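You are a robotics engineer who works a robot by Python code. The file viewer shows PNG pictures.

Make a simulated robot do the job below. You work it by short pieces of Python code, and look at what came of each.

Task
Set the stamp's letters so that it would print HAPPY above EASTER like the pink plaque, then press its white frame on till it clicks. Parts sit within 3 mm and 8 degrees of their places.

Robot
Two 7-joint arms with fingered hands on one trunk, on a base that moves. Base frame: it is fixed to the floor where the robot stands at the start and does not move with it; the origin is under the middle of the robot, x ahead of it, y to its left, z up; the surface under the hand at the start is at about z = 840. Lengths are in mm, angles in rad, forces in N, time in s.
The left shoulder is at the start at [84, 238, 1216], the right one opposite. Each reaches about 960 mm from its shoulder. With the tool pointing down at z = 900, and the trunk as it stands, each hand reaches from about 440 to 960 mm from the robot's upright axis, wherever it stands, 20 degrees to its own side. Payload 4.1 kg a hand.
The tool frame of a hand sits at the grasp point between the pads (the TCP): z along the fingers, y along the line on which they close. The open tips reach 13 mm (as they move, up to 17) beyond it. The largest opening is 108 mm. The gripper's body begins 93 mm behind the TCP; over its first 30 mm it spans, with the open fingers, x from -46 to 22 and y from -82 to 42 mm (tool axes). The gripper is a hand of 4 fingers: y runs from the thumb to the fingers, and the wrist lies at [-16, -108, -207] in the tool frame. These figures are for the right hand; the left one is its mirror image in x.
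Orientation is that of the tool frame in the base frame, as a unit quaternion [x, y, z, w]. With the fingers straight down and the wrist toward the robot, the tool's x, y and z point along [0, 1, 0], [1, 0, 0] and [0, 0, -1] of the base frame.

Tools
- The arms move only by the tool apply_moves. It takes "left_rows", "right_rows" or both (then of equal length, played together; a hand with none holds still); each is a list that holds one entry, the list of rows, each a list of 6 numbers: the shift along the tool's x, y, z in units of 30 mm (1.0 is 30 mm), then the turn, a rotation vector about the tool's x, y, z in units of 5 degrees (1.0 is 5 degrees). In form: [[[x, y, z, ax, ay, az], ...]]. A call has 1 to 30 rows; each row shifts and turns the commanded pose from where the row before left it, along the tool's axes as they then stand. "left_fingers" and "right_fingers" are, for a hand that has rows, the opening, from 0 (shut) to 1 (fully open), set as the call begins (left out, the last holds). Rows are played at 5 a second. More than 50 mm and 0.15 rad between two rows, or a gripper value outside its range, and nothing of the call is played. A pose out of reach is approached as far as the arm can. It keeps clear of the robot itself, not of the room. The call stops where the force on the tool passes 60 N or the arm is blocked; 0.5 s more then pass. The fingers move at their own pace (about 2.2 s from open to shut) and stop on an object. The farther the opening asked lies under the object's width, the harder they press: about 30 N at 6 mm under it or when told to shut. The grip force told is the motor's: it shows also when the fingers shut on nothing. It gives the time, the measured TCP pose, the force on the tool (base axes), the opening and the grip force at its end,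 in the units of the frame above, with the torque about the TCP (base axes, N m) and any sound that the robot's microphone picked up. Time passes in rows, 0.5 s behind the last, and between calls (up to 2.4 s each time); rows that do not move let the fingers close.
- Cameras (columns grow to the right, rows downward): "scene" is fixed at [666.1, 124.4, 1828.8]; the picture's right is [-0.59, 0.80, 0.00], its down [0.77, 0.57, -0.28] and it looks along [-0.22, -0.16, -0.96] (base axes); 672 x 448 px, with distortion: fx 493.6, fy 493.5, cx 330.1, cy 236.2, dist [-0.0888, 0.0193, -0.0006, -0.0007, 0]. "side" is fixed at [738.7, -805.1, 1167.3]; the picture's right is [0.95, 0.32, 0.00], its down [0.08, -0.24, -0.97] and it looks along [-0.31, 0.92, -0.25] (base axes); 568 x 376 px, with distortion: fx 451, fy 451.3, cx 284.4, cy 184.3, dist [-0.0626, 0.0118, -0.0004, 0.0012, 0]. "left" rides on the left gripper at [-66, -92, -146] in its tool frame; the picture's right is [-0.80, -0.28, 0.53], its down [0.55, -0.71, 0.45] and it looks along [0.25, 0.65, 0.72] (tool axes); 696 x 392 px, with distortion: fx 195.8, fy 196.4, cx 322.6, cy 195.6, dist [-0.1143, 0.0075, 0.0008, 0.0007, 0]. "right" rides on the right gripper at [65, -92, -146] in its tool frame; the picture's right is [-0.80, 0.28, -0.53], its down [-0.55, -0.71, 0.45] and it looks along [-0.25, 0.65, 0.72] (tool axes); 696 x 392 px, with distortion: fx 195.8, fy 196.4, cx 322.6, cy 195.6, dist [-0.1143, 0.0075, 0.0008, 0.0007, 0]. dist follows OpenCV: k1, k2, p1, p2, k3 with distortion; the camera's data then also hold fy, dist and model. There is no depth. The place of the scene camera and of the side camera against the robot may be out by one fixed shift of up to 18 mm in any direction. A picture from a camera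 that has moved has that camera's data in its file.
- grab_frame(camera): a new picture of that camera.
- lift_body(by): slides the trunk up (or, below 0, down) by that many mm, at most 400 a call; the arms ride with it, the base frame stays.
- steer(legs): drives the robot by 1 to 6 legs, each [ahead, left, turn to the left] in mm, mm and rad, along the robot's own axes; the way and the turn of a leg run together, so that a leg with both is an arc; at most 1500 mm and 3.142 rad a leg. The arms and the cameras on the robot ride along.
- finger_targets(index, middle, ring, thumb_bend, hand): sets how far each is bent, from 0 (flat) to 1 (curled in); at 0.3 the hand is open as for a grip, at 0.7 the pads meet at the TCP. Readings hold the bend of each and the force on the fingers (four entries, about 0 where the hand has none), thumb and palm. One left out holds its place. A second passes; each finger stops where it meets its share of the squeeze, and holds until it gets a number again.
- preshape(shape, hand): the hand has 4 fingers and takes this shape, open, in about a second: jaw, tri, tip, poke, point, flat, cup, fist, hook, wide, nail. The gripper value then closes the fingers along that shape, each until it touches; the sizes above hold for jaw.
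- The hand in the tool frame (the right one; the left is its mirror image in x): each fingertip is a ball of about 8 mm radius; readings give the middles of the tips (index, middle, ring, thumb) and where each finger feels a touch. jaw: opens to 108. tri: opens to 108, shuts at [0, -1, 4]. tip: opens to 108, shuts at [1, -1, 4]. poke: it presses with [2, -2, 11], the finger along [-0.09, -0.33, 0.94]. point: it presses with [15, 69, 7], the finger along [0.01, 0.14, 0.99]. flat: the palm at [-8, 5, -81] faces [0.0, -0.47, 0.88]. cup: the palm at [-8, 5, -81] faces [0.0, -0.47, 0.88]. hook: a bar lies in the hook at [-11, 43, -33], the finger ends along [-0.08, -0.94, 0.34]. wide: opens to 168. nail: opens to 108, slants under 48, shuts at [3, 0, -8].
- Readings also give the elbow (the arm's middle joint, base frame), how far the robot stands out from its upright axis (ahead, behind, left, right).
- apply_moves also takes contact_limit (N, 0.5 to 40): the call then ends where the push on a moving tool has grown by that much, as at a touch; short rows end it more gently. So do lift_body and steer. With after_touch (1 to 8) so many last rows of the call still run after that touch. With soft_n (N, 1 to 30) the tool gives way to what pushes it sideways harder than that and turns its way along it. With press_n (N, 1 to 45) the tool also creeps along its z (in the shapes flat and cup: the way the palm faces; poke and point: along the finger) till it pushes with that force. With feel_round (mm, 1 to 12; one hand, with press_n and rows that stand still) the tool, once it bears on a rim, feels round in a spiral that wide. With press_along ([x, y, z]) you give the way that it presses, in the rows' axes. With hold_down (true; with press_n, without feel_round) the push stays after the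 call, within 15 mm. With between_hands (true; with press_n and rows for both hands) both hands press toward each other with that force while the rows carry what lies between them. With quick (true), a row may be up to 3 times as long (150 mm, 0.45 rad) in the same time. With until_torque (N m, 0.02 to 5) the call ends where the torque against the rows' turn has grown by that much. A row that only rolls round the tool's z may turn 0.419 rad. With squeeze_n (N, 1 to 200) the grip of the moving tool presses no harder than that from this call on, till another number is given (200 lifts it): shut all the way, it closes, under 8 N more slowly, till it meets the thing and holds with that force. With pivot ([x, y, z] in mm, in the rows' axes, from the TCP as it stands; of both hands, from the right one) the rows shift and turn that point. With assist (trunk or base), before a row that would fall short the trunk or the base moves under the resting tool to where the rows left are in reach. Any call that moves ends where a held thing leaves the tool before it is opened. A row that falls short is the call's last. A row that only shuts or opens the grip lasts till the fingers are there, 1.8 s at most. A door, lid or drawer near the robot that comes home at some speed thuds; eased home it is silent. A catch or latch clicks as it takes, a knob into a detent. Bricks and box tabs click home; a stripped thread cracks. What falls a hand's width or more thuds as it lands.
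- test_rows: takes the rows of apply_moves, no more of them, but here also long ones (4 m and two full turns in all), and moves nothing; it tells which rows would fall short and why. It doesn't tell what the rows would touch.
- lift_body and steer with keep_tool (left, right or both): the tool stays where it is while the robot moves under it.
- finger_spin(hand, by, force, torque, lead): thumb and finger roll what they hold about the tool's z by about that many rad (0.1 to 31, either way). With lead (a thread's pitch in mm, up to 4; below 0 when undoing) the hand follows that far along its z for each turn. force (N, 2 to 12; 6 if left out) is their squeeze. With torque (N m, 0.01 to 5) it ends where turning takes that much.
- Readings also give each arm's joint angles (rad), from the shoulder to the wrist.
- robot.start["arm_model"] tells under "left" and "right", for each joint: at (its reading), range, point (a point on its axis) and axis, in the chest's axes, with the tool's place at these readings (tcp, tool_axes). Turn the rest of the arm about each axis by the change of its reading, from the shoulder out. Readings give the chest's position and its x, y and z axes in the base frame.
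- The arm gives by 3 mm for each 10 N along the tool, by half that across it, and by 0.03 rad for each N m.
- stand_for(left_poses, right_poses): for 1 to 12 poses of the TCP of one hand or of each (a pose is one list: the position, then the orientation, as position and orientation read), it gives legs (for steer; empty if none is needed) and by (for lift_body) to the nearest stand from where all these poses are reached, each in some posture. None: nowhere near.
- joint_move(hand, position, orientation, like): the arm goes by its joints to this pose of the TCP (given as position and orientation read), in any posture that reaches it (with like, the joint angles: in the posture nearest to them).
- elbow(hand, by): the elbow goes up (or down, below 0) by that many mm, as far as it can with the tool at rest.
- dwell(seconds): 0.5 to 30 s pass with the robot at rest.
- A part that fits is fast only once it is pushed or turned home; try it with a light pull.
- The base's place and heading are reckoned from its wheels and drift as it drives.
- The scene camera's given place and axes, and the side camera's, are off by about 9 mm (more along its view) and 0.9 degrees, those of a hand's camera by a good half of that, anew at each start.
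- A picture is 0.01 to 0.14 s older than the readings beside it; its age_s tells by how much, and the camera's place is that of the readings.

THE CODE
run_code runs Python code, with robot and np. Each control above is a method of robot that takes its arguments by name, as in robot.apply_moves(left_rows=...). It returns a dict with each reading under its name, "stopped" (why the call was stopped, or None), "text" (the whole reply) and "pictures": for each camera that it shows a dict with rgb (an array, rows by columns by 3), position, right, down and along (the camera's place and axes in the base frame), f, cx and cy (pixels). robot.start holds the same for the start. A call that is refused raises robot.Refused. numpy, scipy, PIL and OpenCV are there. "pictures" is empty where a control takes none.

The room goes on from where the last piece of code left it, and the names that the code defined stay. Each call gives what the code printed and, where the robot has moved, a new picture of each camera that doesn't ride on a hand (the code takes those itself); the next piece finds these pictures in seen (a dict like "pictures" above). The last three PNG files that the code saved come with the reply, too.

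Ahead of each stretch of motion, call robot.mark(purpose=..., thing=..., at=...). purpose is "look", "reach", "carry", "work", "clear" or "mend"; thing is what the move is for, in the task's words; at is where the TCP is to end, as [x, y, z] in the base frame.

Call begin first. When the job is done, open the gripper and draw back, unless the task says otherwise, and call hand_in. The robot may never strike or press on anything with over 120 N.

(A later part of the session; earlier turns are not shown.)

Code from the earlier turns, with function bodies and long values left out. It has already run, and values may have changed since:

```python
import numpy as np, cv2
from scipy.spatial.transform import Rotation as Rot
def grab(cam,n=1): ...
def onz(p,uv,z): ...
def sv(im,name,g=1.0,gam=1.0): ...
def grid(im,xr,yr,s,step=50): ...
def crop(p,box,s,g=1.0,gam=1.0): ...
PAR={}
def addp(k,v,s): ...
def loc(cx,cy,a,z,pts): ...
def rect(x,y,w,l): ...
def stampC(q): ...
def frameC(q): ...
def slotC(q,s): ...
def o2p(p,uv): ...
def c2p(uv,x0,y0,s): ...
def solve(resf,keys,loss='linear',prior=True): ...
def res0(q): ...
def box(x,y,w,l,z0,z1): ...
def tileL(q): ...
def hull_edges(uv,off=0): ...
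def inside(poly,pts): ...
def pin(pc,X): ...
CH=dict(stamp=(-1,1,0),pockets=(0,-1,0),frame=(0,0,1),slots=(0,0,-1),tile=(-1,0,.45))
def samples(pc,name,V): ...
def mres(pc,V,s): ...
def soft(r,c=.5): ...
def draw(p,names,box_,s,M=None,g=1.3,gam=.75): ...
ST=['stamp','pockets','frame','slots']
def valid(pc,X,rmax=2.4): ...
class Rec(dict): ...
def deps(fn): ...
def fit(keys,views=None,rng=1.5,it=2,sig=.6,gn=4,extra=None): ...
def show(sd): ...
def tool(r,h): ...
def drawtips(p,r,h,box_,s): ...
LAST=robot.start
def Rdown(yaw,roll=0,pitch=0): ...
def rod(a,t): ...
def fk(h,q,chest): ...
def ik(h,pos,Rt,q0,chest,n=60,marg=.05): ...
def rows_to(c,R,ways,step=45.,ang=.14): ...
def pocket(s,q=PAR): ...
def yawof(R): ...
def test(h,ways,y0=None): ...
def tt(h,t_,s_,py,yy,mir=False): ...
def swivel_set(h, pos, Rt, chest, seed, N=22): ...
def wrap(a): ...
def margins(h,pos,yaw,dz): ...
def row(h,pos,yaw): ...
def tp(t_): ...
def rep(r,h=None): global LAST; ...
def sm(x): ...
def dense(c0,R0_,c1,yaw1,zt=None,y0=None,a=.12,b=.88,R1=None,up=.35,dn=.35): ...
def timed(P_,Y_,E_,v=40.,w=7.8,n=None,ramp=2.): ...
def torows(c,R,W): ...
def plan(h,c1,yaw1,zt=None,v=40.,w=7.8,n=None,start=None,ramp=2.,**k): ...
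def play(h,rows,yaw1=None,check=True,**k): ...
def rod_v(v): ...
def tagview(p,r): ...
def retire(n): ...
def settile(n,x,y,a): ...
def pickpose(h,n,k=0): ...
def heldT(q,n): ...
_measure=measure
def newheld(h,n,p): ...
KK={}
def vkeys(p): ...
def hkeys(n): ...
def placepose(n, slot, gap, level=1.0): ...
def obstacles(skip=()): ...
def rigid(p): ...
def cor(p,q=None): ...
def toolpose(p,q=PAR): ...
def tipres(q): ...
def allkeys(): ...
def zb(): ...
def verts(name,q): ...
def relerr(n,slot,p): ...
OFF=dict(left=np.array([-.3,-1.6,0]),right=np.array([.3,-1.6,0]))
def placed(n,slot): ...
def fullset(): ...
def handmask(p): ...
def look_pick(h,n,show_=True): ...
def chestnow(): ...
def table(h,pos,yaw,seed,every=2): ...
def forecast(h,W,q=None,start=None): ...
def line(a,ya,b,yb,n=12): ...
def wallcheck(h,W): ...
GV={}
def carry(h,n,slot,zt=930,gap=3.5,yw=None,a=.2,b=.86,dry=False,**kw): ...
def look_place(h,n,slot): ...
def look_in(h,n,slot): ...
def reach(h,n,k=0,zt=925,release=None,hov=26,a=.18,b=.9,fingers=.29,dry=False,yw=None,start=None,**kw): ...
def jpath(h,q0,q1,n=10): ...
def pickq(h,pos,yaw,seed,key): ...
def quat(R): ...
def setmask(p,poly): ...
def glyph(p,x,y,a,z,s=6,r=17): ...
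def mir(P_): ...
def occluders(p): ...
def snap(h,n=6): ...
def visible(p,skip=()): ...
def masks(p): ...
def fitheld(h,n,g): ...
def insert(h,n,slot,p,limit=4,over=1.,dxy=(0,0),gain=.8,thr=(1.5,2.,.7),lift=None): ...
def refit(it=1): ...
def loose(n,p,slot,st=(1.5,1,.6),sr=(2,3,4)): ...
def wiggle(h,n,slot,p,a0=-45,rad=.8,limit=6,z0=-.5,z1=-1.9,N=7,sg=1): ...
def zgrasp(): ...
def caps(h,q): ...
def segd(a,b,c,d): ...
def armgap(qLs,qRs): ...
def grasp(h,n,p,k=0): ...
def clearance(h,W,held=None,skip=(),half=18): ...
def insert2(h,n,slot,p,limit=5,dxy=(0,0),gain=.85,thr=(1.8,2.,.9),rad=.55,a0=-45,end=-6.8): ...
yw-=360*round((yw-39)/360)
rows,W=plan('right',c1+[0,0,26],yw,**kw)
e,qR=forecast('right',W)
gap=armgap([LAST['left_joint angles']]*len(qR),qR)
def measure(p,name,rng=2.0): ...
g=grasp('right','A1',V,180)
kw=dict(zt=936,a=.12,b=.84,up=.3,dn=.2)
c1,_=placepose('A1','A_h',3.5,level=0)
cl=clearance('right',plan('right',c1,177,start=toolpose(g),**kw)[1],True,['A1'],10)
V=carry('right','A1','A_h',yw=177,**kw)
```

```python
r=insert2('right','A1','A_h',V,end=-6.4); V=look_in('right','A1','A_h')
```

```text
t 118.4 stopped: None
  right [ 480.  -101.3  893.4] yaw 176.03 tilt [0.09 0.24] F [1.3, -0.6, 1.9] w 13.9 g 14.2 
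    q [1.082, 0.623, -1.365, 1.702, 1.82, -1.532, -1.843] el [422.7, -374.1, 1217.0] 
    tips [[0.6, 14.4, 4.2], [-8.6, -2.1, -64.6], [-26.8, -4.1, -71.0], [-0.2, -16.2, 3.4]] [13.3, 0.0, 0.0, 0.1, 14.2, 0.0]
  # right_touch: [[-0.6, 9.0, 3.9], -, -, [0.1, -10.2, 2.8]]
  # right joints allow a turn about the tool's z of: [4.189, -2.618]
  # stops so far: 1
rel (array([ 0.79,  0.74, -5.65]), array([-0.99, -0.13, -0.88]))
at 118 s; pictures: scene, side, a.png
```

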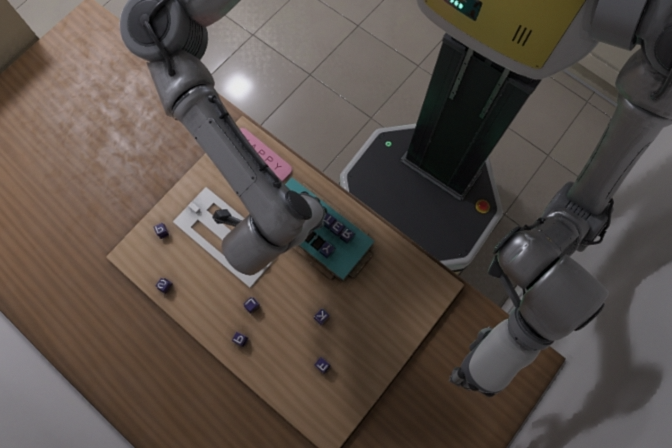

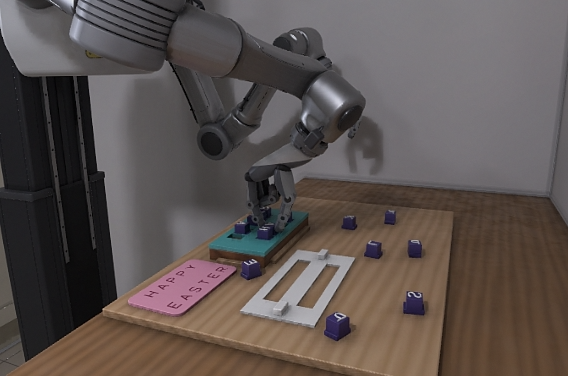

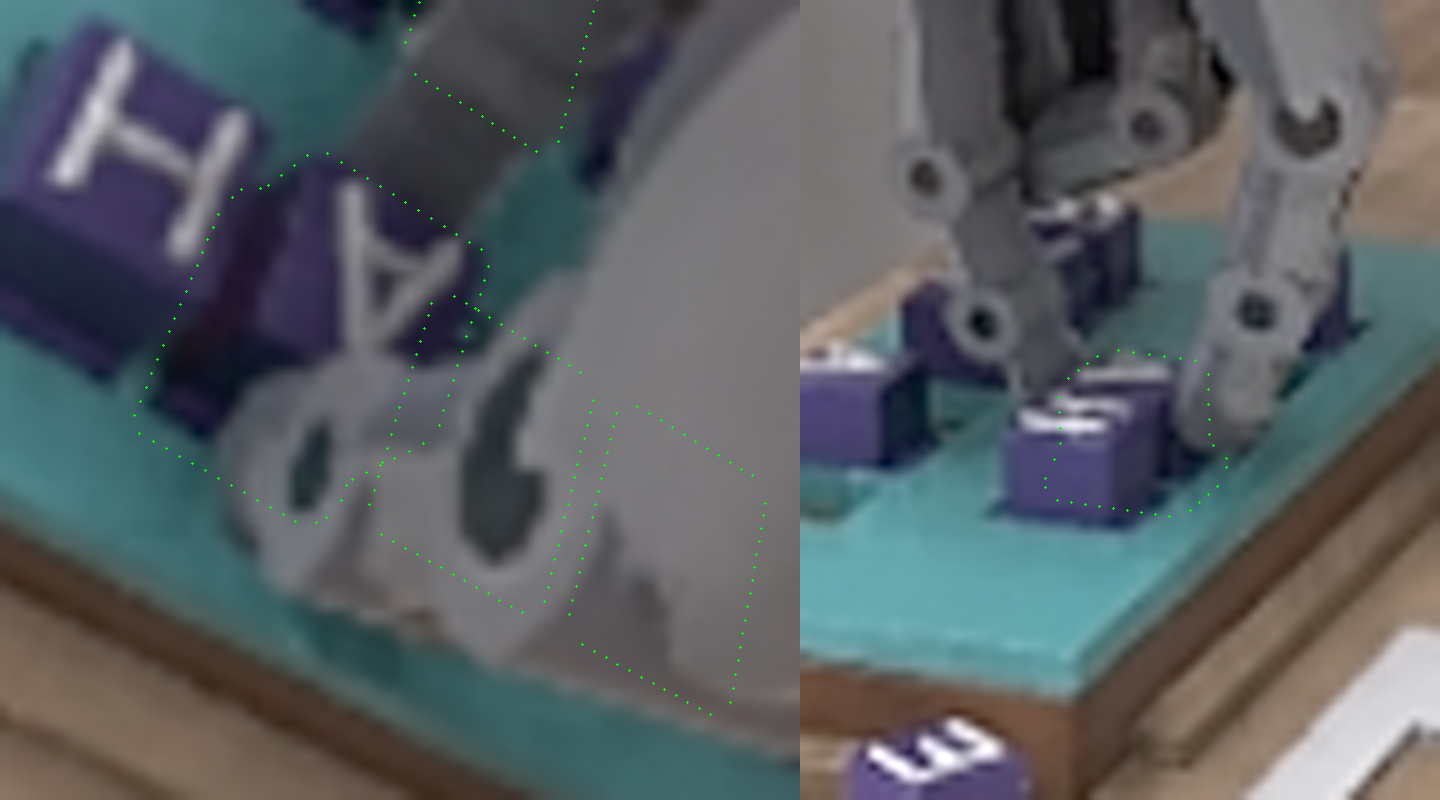

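```python
placed('A1','A_h')
V=reach('right','P1',0,yw=100,release=True,zt=932,a=.16,b=.9,up=.26,dn=.3,start=toolpose(V))
```

```text
rows 13 yaw 99.82781181852457 clear {'stamp': (-0.8, 0), 'A2': (7.8, 0), 'H': (13.9, 0), 'A1': (5.9, 0), 'P1': (14.8, 12)}
  forecast elbow end [ 452. -287. 1217.] max y -287 min y -381 min z 1217 wall gap 692 margin 0.45
t 123.6 stopped: None
  right [720.4 -65.  897.8] yaw 99.98 tilt [-0.21 -0.25] F [-0.1, 0.3, 0.2] w 31.4 g 0.0 
    q [1.164, 0.41, -1.157, 0.845, 1.915, -1.138, -1.326] el [445.9, -290.2, 1220.2] 
    tips [[-0.9, 24.3, 4.7], [-8.5, -3.3, -51.0], [-27.5, -6.4, -59.4], [-1.1, -24.4, 2.8]] [0.1, 0.0, 0.1, 0.1, 0.0, 0.0]
  # right joints allow a turn about the tool's z of: [0.524, -0.175]
  # stops so far: 1
view [0.29, -0.77, 1.06, -0.04, 0.11, 0.13] tile [721.05 -66.43  99.83] -> [721.03, -66.4, 99.89]
at 124 s; pictures: scene, side, a.png
```

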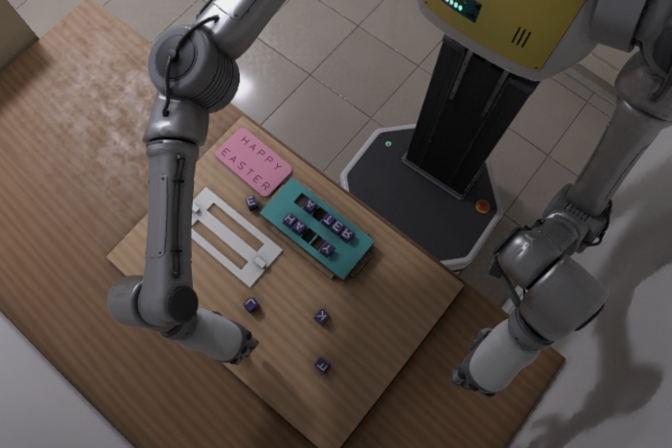

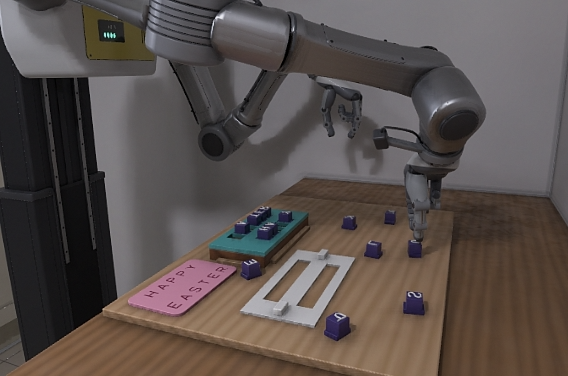

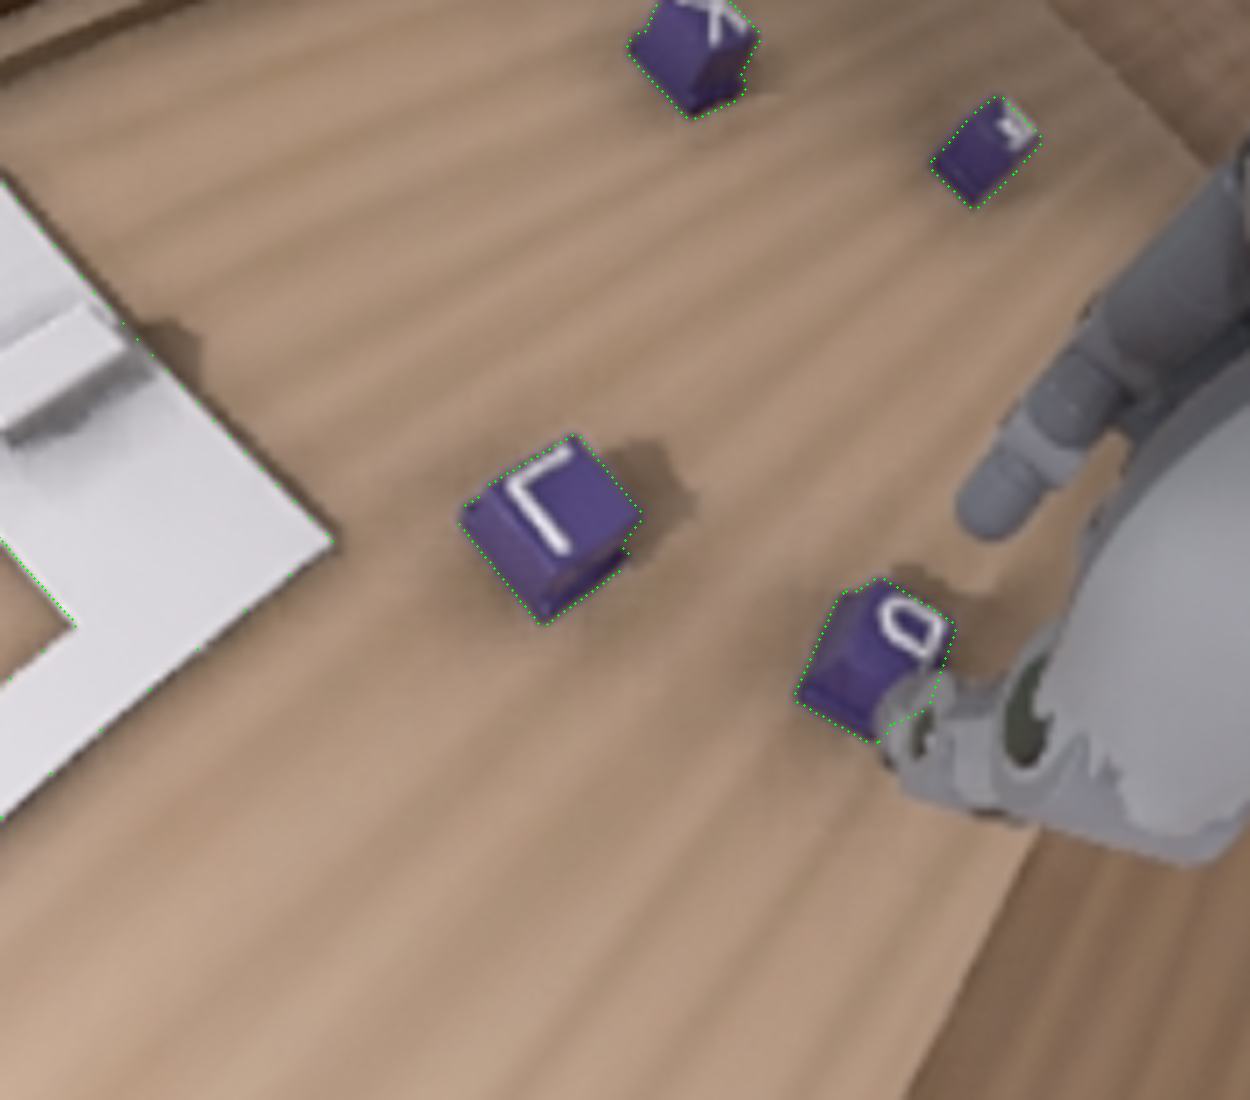

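```python
def do_carry(h,n,slot,yw,**kw):
    c1,_=placepose(n,slot,3.5,level=0)
    W=plan(h,c1,yw,start=toolpose(GV[n]),**kw)[1]
    cl=clearance(h,W,True,[n],10); e,qR=forecast(h,W); gap=armgap([LAST['left_joint angles']]*len(qR),qR); print(cl,gap)
    assert all(v[0]>2.5 for v in cl.values()) and gap[0]>25
    return carry(h,n,slot,yw=yw,**kw)
g=grasp('right','P1',V,0)
V=do_carry('right','P1','P_1',-3,zt=936,a=.14,b=.82,up=.28,dn=.22)
```

```text
t 124.9 stopped: None
  right [722.7 -67.1 871.9] yaw 99.64 tilt [ 0.02 -0.23] F [0.3, 0.5, 0.0] w 31.4 g 0.1 
    q [1.148, 0.347, -1.14, 0.73, 1.897, -1.14, -1.391] el [444.2, -267.1, 1206.3] 
    tips [[-0.9, 24.3, 4.7], [-8.5, -3.3, -51.0], [-27.5, -6.4, -59.4], [-1.1, -24.4, 2.8]] [0.0, 0.0, 0.0, 0.0, 0.1, 0.0]
  # right joints allow a turn about the tool's z of: [0.524, 0.0]
  # stops so far: 1
t 126.4 stopped: None
  right [722.7 -66.9 872. ] yaw 99.64 tilt [ 0.02 -0.23] F [-0.3, 0.1, -0.4] w 14.0 g 14.3 
    q [1.148, 0.347, -1.14, 0.731, 1.895, -1.14, -1.389] el [446.4, -267.7, 1207.8] 
    tips [[2.5, 12.5, 4.6], [-9.3, -4.0, -57.1], [-27.0, -7.3, -65.4], [0.2, -17.2, 3.1]] [13.4, 0.0, 0.1, 0.1, 13.4, 0.0]
  # right_touch: [[1.5, 8.7, 5.3], -, -, [-0.4, -10.8, 3.2]]
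  # right joints allow a turn about the tool's z of: [0.524, 0.0]
  # stops so far: 1
prior [1.39, 0.59, 16.34, -0.16, 0.19, -0.2] y from tips -1.55
hP1_t0 2.68 ± 0.21 | hP1_t1 -0.56 ± 0.38 | hP1_t2 16.14 ± 0.38 | hP1_r0 2.61 ± 1.74 | hP1_r1 1.1 ± 0.94 | hP1_r2 -4.14 ± 1.03 | 
n 42 rms 0.21
{'A1': (3.5, 15), 'stamp': (2.7, 16), 'T': (14.4, 16)} (193, 14, 'cam', 'cam')
rows 18 clear {'A1': (3.9, 17), 'stamp': (2.7, 17), 'T': (14.2, 17)}
  forecast elbow end [ 302. -416. 1072.] max y -276 min y -461 min z 1072 wall gap 682 margin 0.25
t 131.2 stopped: None
  right [478.8 -82.7 902. ] yaw -6.89 tilt [ 0.16 -0.01] F [0.5, 0.0, 0.6] w 12.8 g 13.9 
    q [0.55, 0.599, -1.292, 2.173, 0.026, -1.695, 1.585] el [285.8, -409.0, 1065.7] 
    tips [[3.1, 14.4, 5.1], [-8.5, -2.9, -62.7], [-27.2, -4.9, -71.6], [0.1, -16.0, 3.2]] [13.4, 0.1, 0.0, 0.1, 13.3, 0.1]
  # right_touch: [[2.0, 8.2, 4.8], -, -, [-0.8, -10.9, 3.1]]
  # right joints allow a turn about the tool's z of: [0.349, -1.745]
  # stops so far: 1
view [-0.79, -0.29, 0.32, -0.04, -0.2, -0.02] [np.float64(0.07), np.float64(0.08), np.float64(0.12), np.float64(0.07), np.float64(0.1), np.float64(0.05)]
hP1_t0 2.23 ± 0.43 | hP1_t1 -0.51 ± 0.37 | hP1_t2 16.05 ± 0.33 | hP1_r0 2.88 ± 1.32 | hP1_r1 1.57 ± 1.63 | hP1_r2 -4.75 ± 1.29 | 
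rel (array([-2.96,  0.36,  2.26]), array([1.69, 2.76, 0.65]))
at 131 s; pictures: scene, side, b.png, a.png
```

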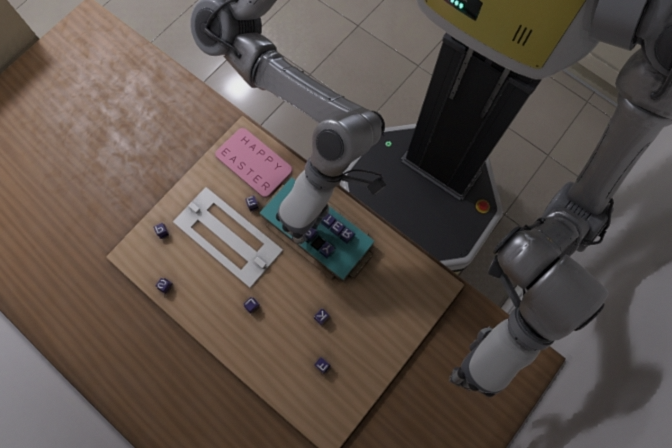

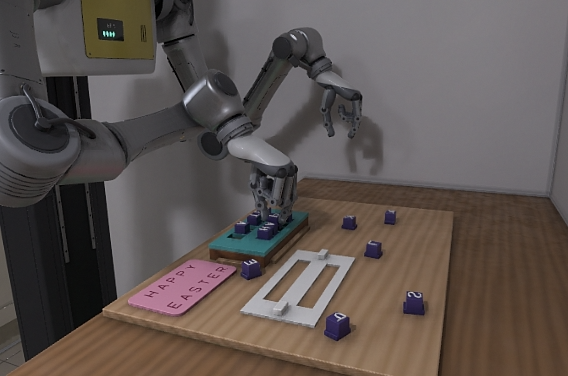

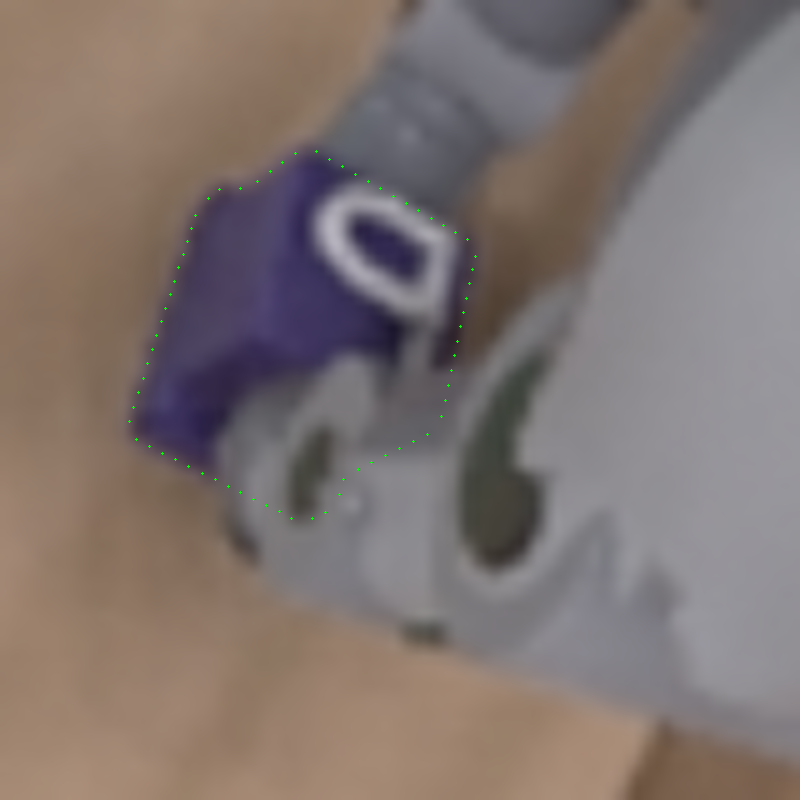

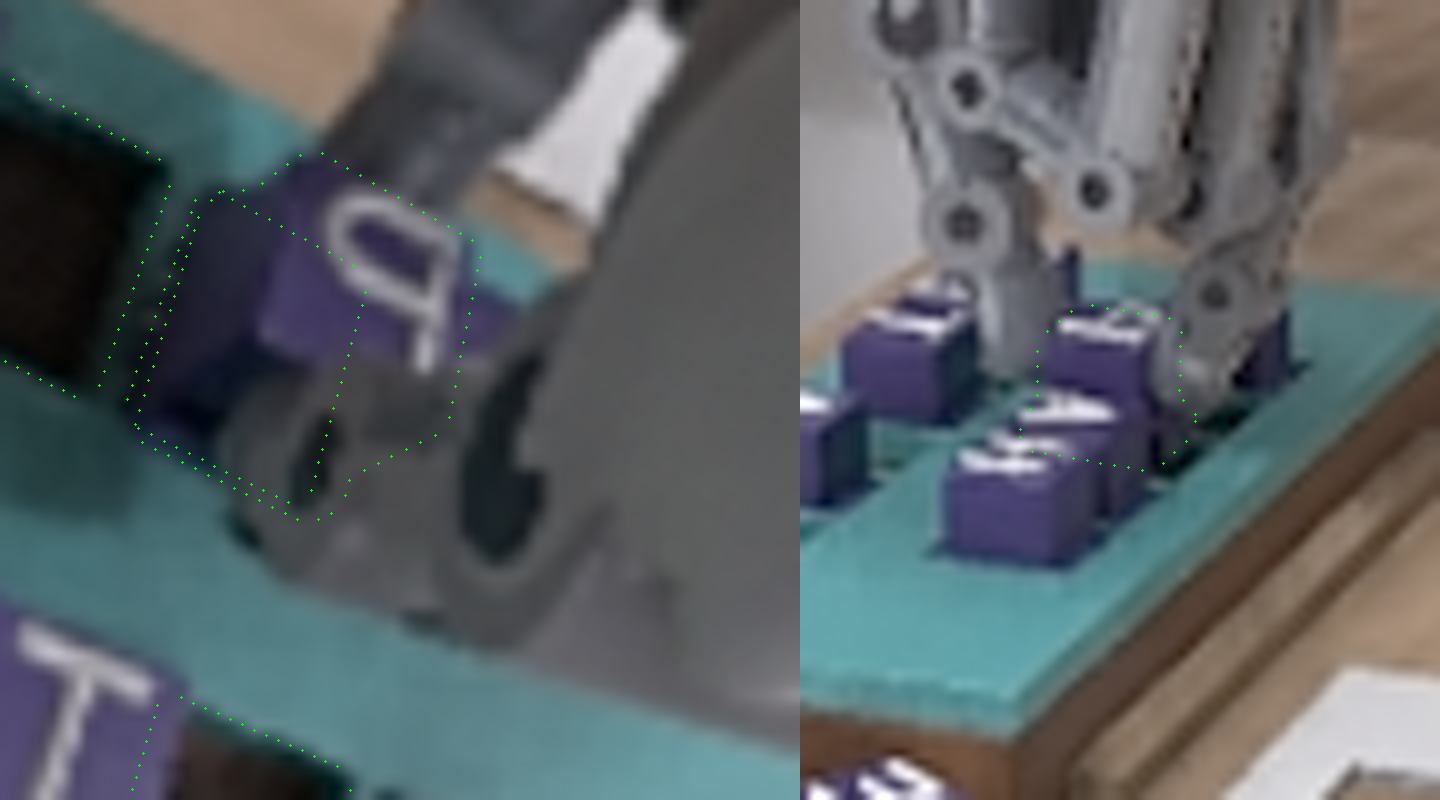

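```python
V2=grab('right',20); V['img']=V2['img']
for k in [k for k in V if isinstance(k,tuple)]: del V[k]
nm='hP1@'+V['id']
sv(np.hstack([crop(g,(290,208,345,258),14,1.4,.7),crop(V,(290,208,345,258),14,2.4,.6)]),'a.png')
ch=cv2.resize((V['img']@np.array([0,-1,1.]))[208:258,290:345],None,fx=14,fy=14,interpolation=cv2.INTER_CUBIC)
sv(np.hstack([np.dstack([np.clip(128+ch*4,0,255)]*3),draw(V,[nm],(290,208,345,258),14,g=2.4,gam=.6)]),'b.png')
sv(draw(V,ST,(130,120,400,392),4.5,g=1.6),'c.png')
```

```text
at 131 s; pictures: a.png, b.png, c.png
```

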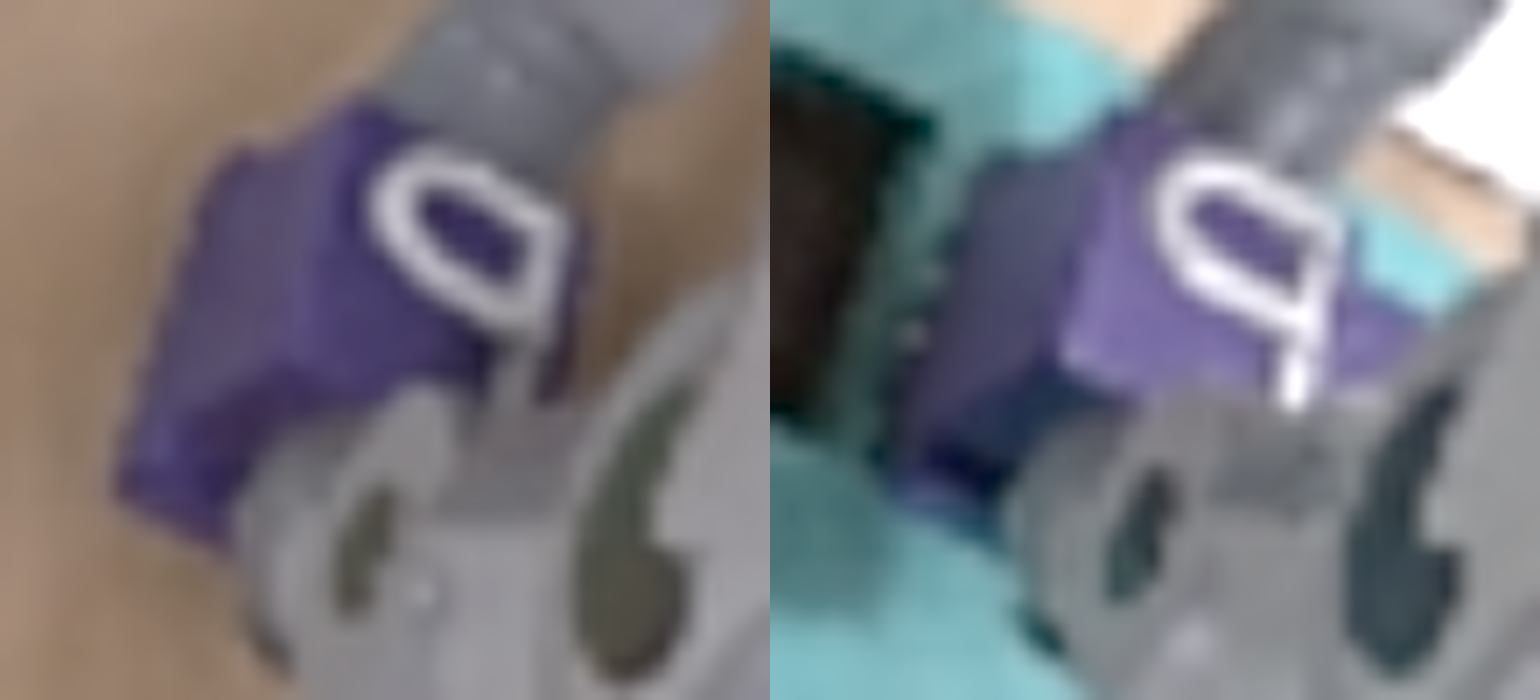

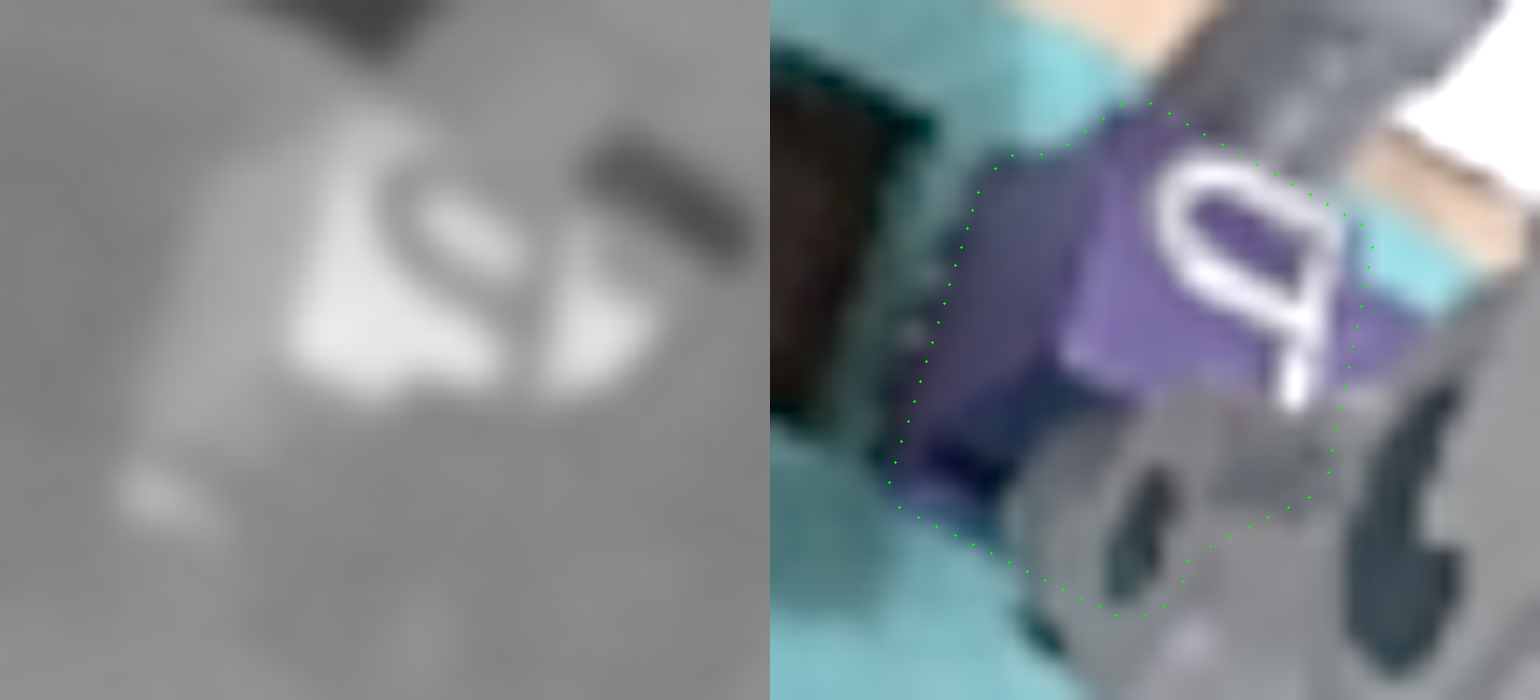

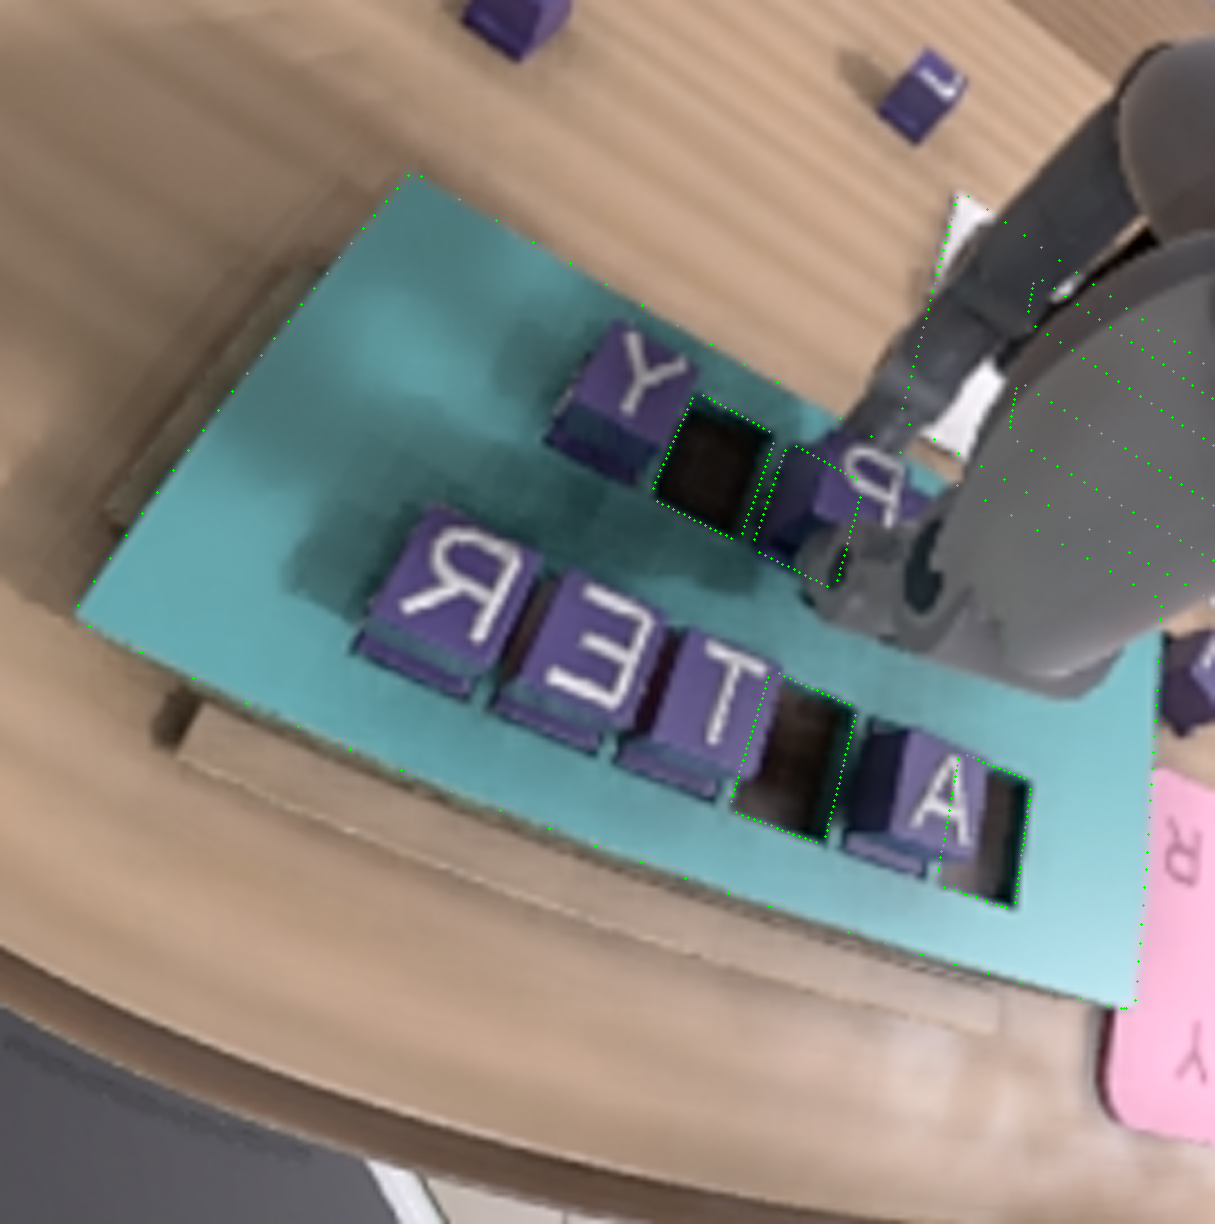

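```python
def align(h,n,slot,p,gain=.9,thr=(1.2,2.,.9),z=1.4):
    c,R=toolpose(p); e,er=relerr(n,slot,p); t,Rh=heldT(PAR,'h'+n)
    er=np.array(er); er=np.where(abs(er)>np.array(thr),er,0)
    Ra=Rot.from_euler('z',PAR['sa']+KK.get(n,0),degrees=True).as_matrix()
    R1=rod_v(-Ra@np.radians(er))@R; Rm=rod_v(-.6*Ra@np.radians(er))@R
    f=1-gain
    W=[(pocket(slot)+[e[0]*.45,e[1]*.45,(e[2]+z)/2]-Rm@t,Rm),(pocket(slot)+[f*e[0],f*e[1],z]-R1@t,R1)]
    play(h,torows(c,R,W),contact_limit=4)
    q=snap(h,10); q['full']=fullset(); masks(q)
    fit(vkeys(q),[(q,ST)],rng=2.5,it=2); fit(vkeys(q),[(q,ST)],rng=1.2,it=2); print('rel',relerr(n,slot,q))
    sv(draw(q,[f"h{n}@{q['id']}",'pockets'],(290,208,345,258),14,g=2.2,gam=.6),'a.png')
    return q
V=align('right','P1','P_1',V)
```

```text
t 132.1 stopped: None
  right [481.9 -81.4 901.4] yaw -6.87 tilt [-2.58 -1.06] F [-0.8, 1.1, -0.4] w 12.9 g 14.3 
    q [0.552, 0.586, -1.319, 2.157, -0.037, -1.709, 1.59] el [284.0, -406.2, 1060.9] 
    tips [[3.1, 14.4, 5.1], [-8.5, -2.9, -62.7], [-27.2, -4.9, -71.6], [0.1, -16.0, 3.2]] [13.5, 0.0, 0.0, 0.0, 13.4, 0.0]
  # right_touch: [[2.1, 9.2, 5.5], -, -, [0.0, -11.3, 3.0]]
  # right joints allow a turn about the tool's z of: [0.873, -2.094]
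  # stops so far: 1
rel (array([0.4 , 1.32, 1.9 ]), array([0.3 , 0.09, 0.71]))
at 132 s; pictures: scene, side, a.png
```

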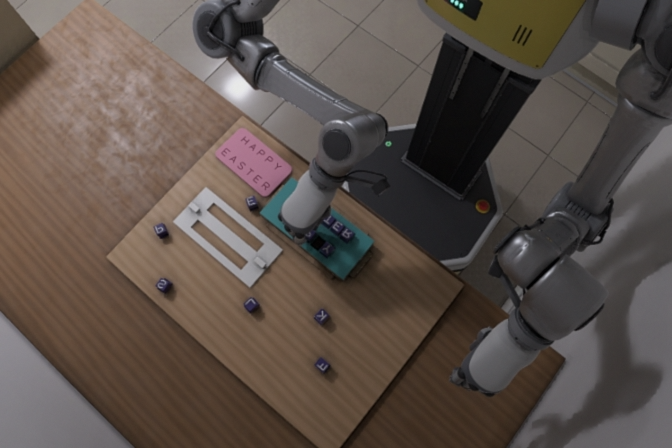

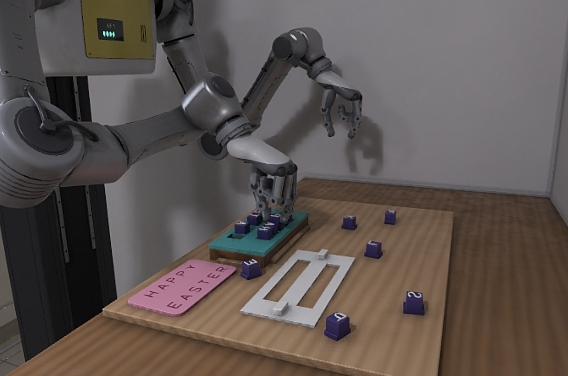

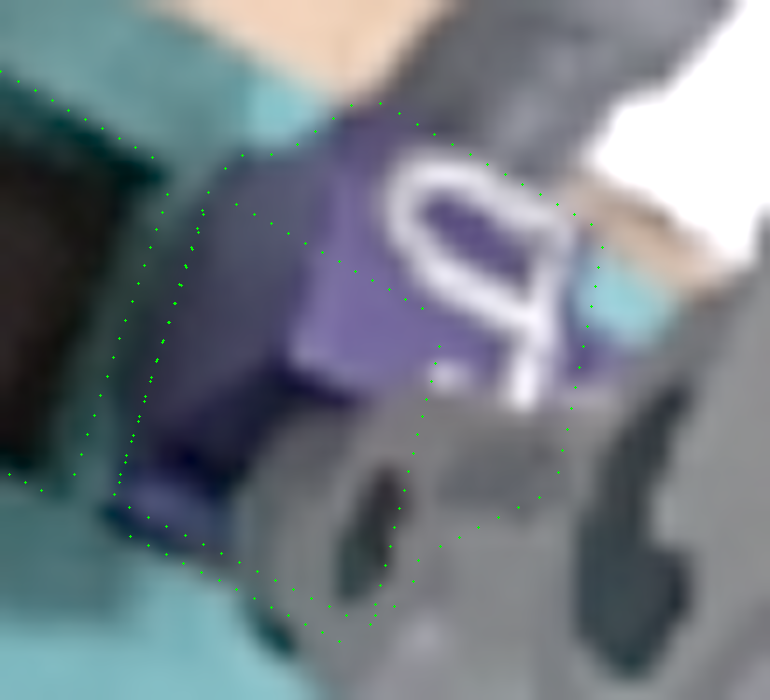

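```python
r=insert2('right','P1','P_1',V,end=-6.4); V=look_in('right','P1','P_1')
```

```text
t 134.8 stopped: None
  right [481.8 -84.1 892.8] yaw -6.87 tilt [-2.58 -1.06] F [0.5, -0.8, -0.1] w 12.9 g 14.5 
    q [0.539, 0.588, -1.326, 2.142, -0.051, -1.688, 1.592] el [278.8, -407.7, 1059.9] 
    tips [[3.1, 14.4, 5.1], [-8.5, -2.9, -62.7], [-27.2, -4.9, -71.6], [0.1, -16.0, 3.2]] [14.1, 0.0, 0.0, 0.1, 12.9, 0.0]
  # right_touch: [[2.1, 9.1, 5.1], -, -, [0.8, -11.7, 2.9]]
  # right joints allow a turn about the tool's z of: [0.873, -2.094]
  # stops so far: 1
rel (array([-0.14, -0.56, -6.45]), array([0.29, 0.07, 0.68]))
at 135 s; pictures: scene, side, a.png
```

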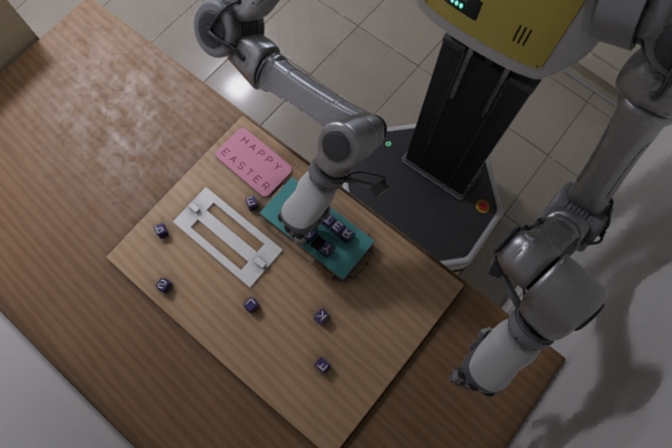

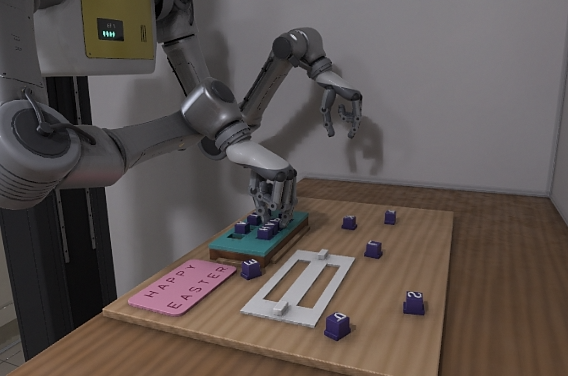

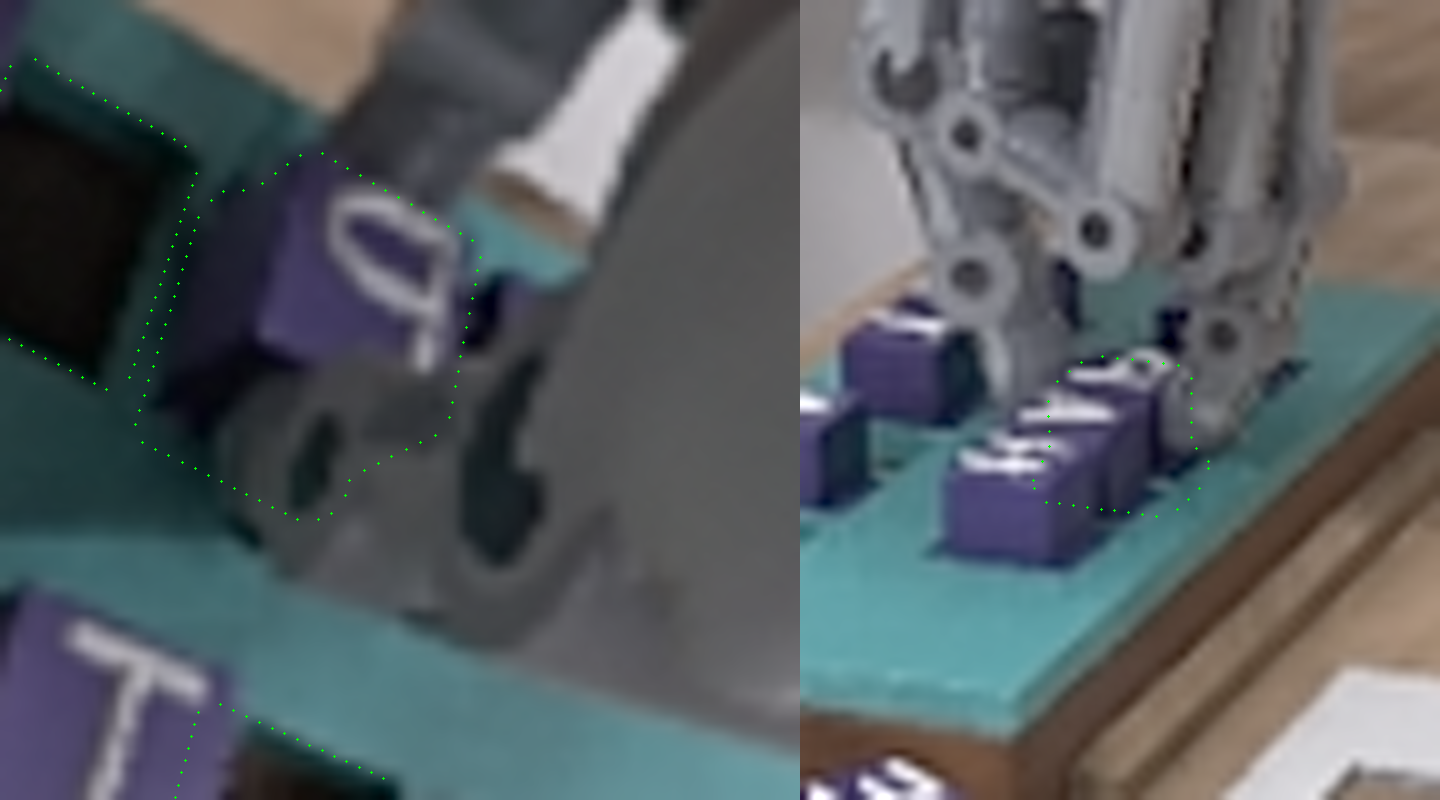

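```python
placed('P1','P_1')
V=reach('right','P2',0,yw=63,release=True,zt=932,a=.17,b=.9,up=.26,dn=.3,start=toolpose(V))
```

```text
rows 13 yaw 63.14679914608221 clear {'stamp': (-2.5, 0), 'A1': (9.1, 1), 'P1': (4.8, 0), 'T': (6.4, 0), 'P2': (14.8, 12)}
  forecast elbow end [ 341. -526. 1294.] max y -408 min y -556 min z 1058 wall gap 822 margin 0.24
t 139.0 stopped: None
  right [ 651.  -335.2  900.4] yaw 63.04 tilt [ 0.03 -0.36] F [0.0, -0.8, -0.2] w 33.9 g 0.1 
    q [1.019, 1.124, -1.419, 1.503, 1.997, -0.586, -0.862] el [333.5, -526.0, 1288.4] 
    tips [[0.4, 23.5, 3.5], [-8.6, -5.3, -50.8], [-27.1, -7.8, -60.2], [-0.7, -23.3, 3.8]] [0.0, 0.0, 0.0, 0.0, 0.1, 0.0]
  # right joints allow a turn about the tool's z of: [0.175, -2.443]
  # stops so far: 1
view [-0.5, -0.34, 0.7, 0.01, 0.13, 0.12] tile [ 648.93 -333.97   63.15] -> [648.94, -334.03, 63.26]
at 139 s; pictures: scene, side, a.png
```

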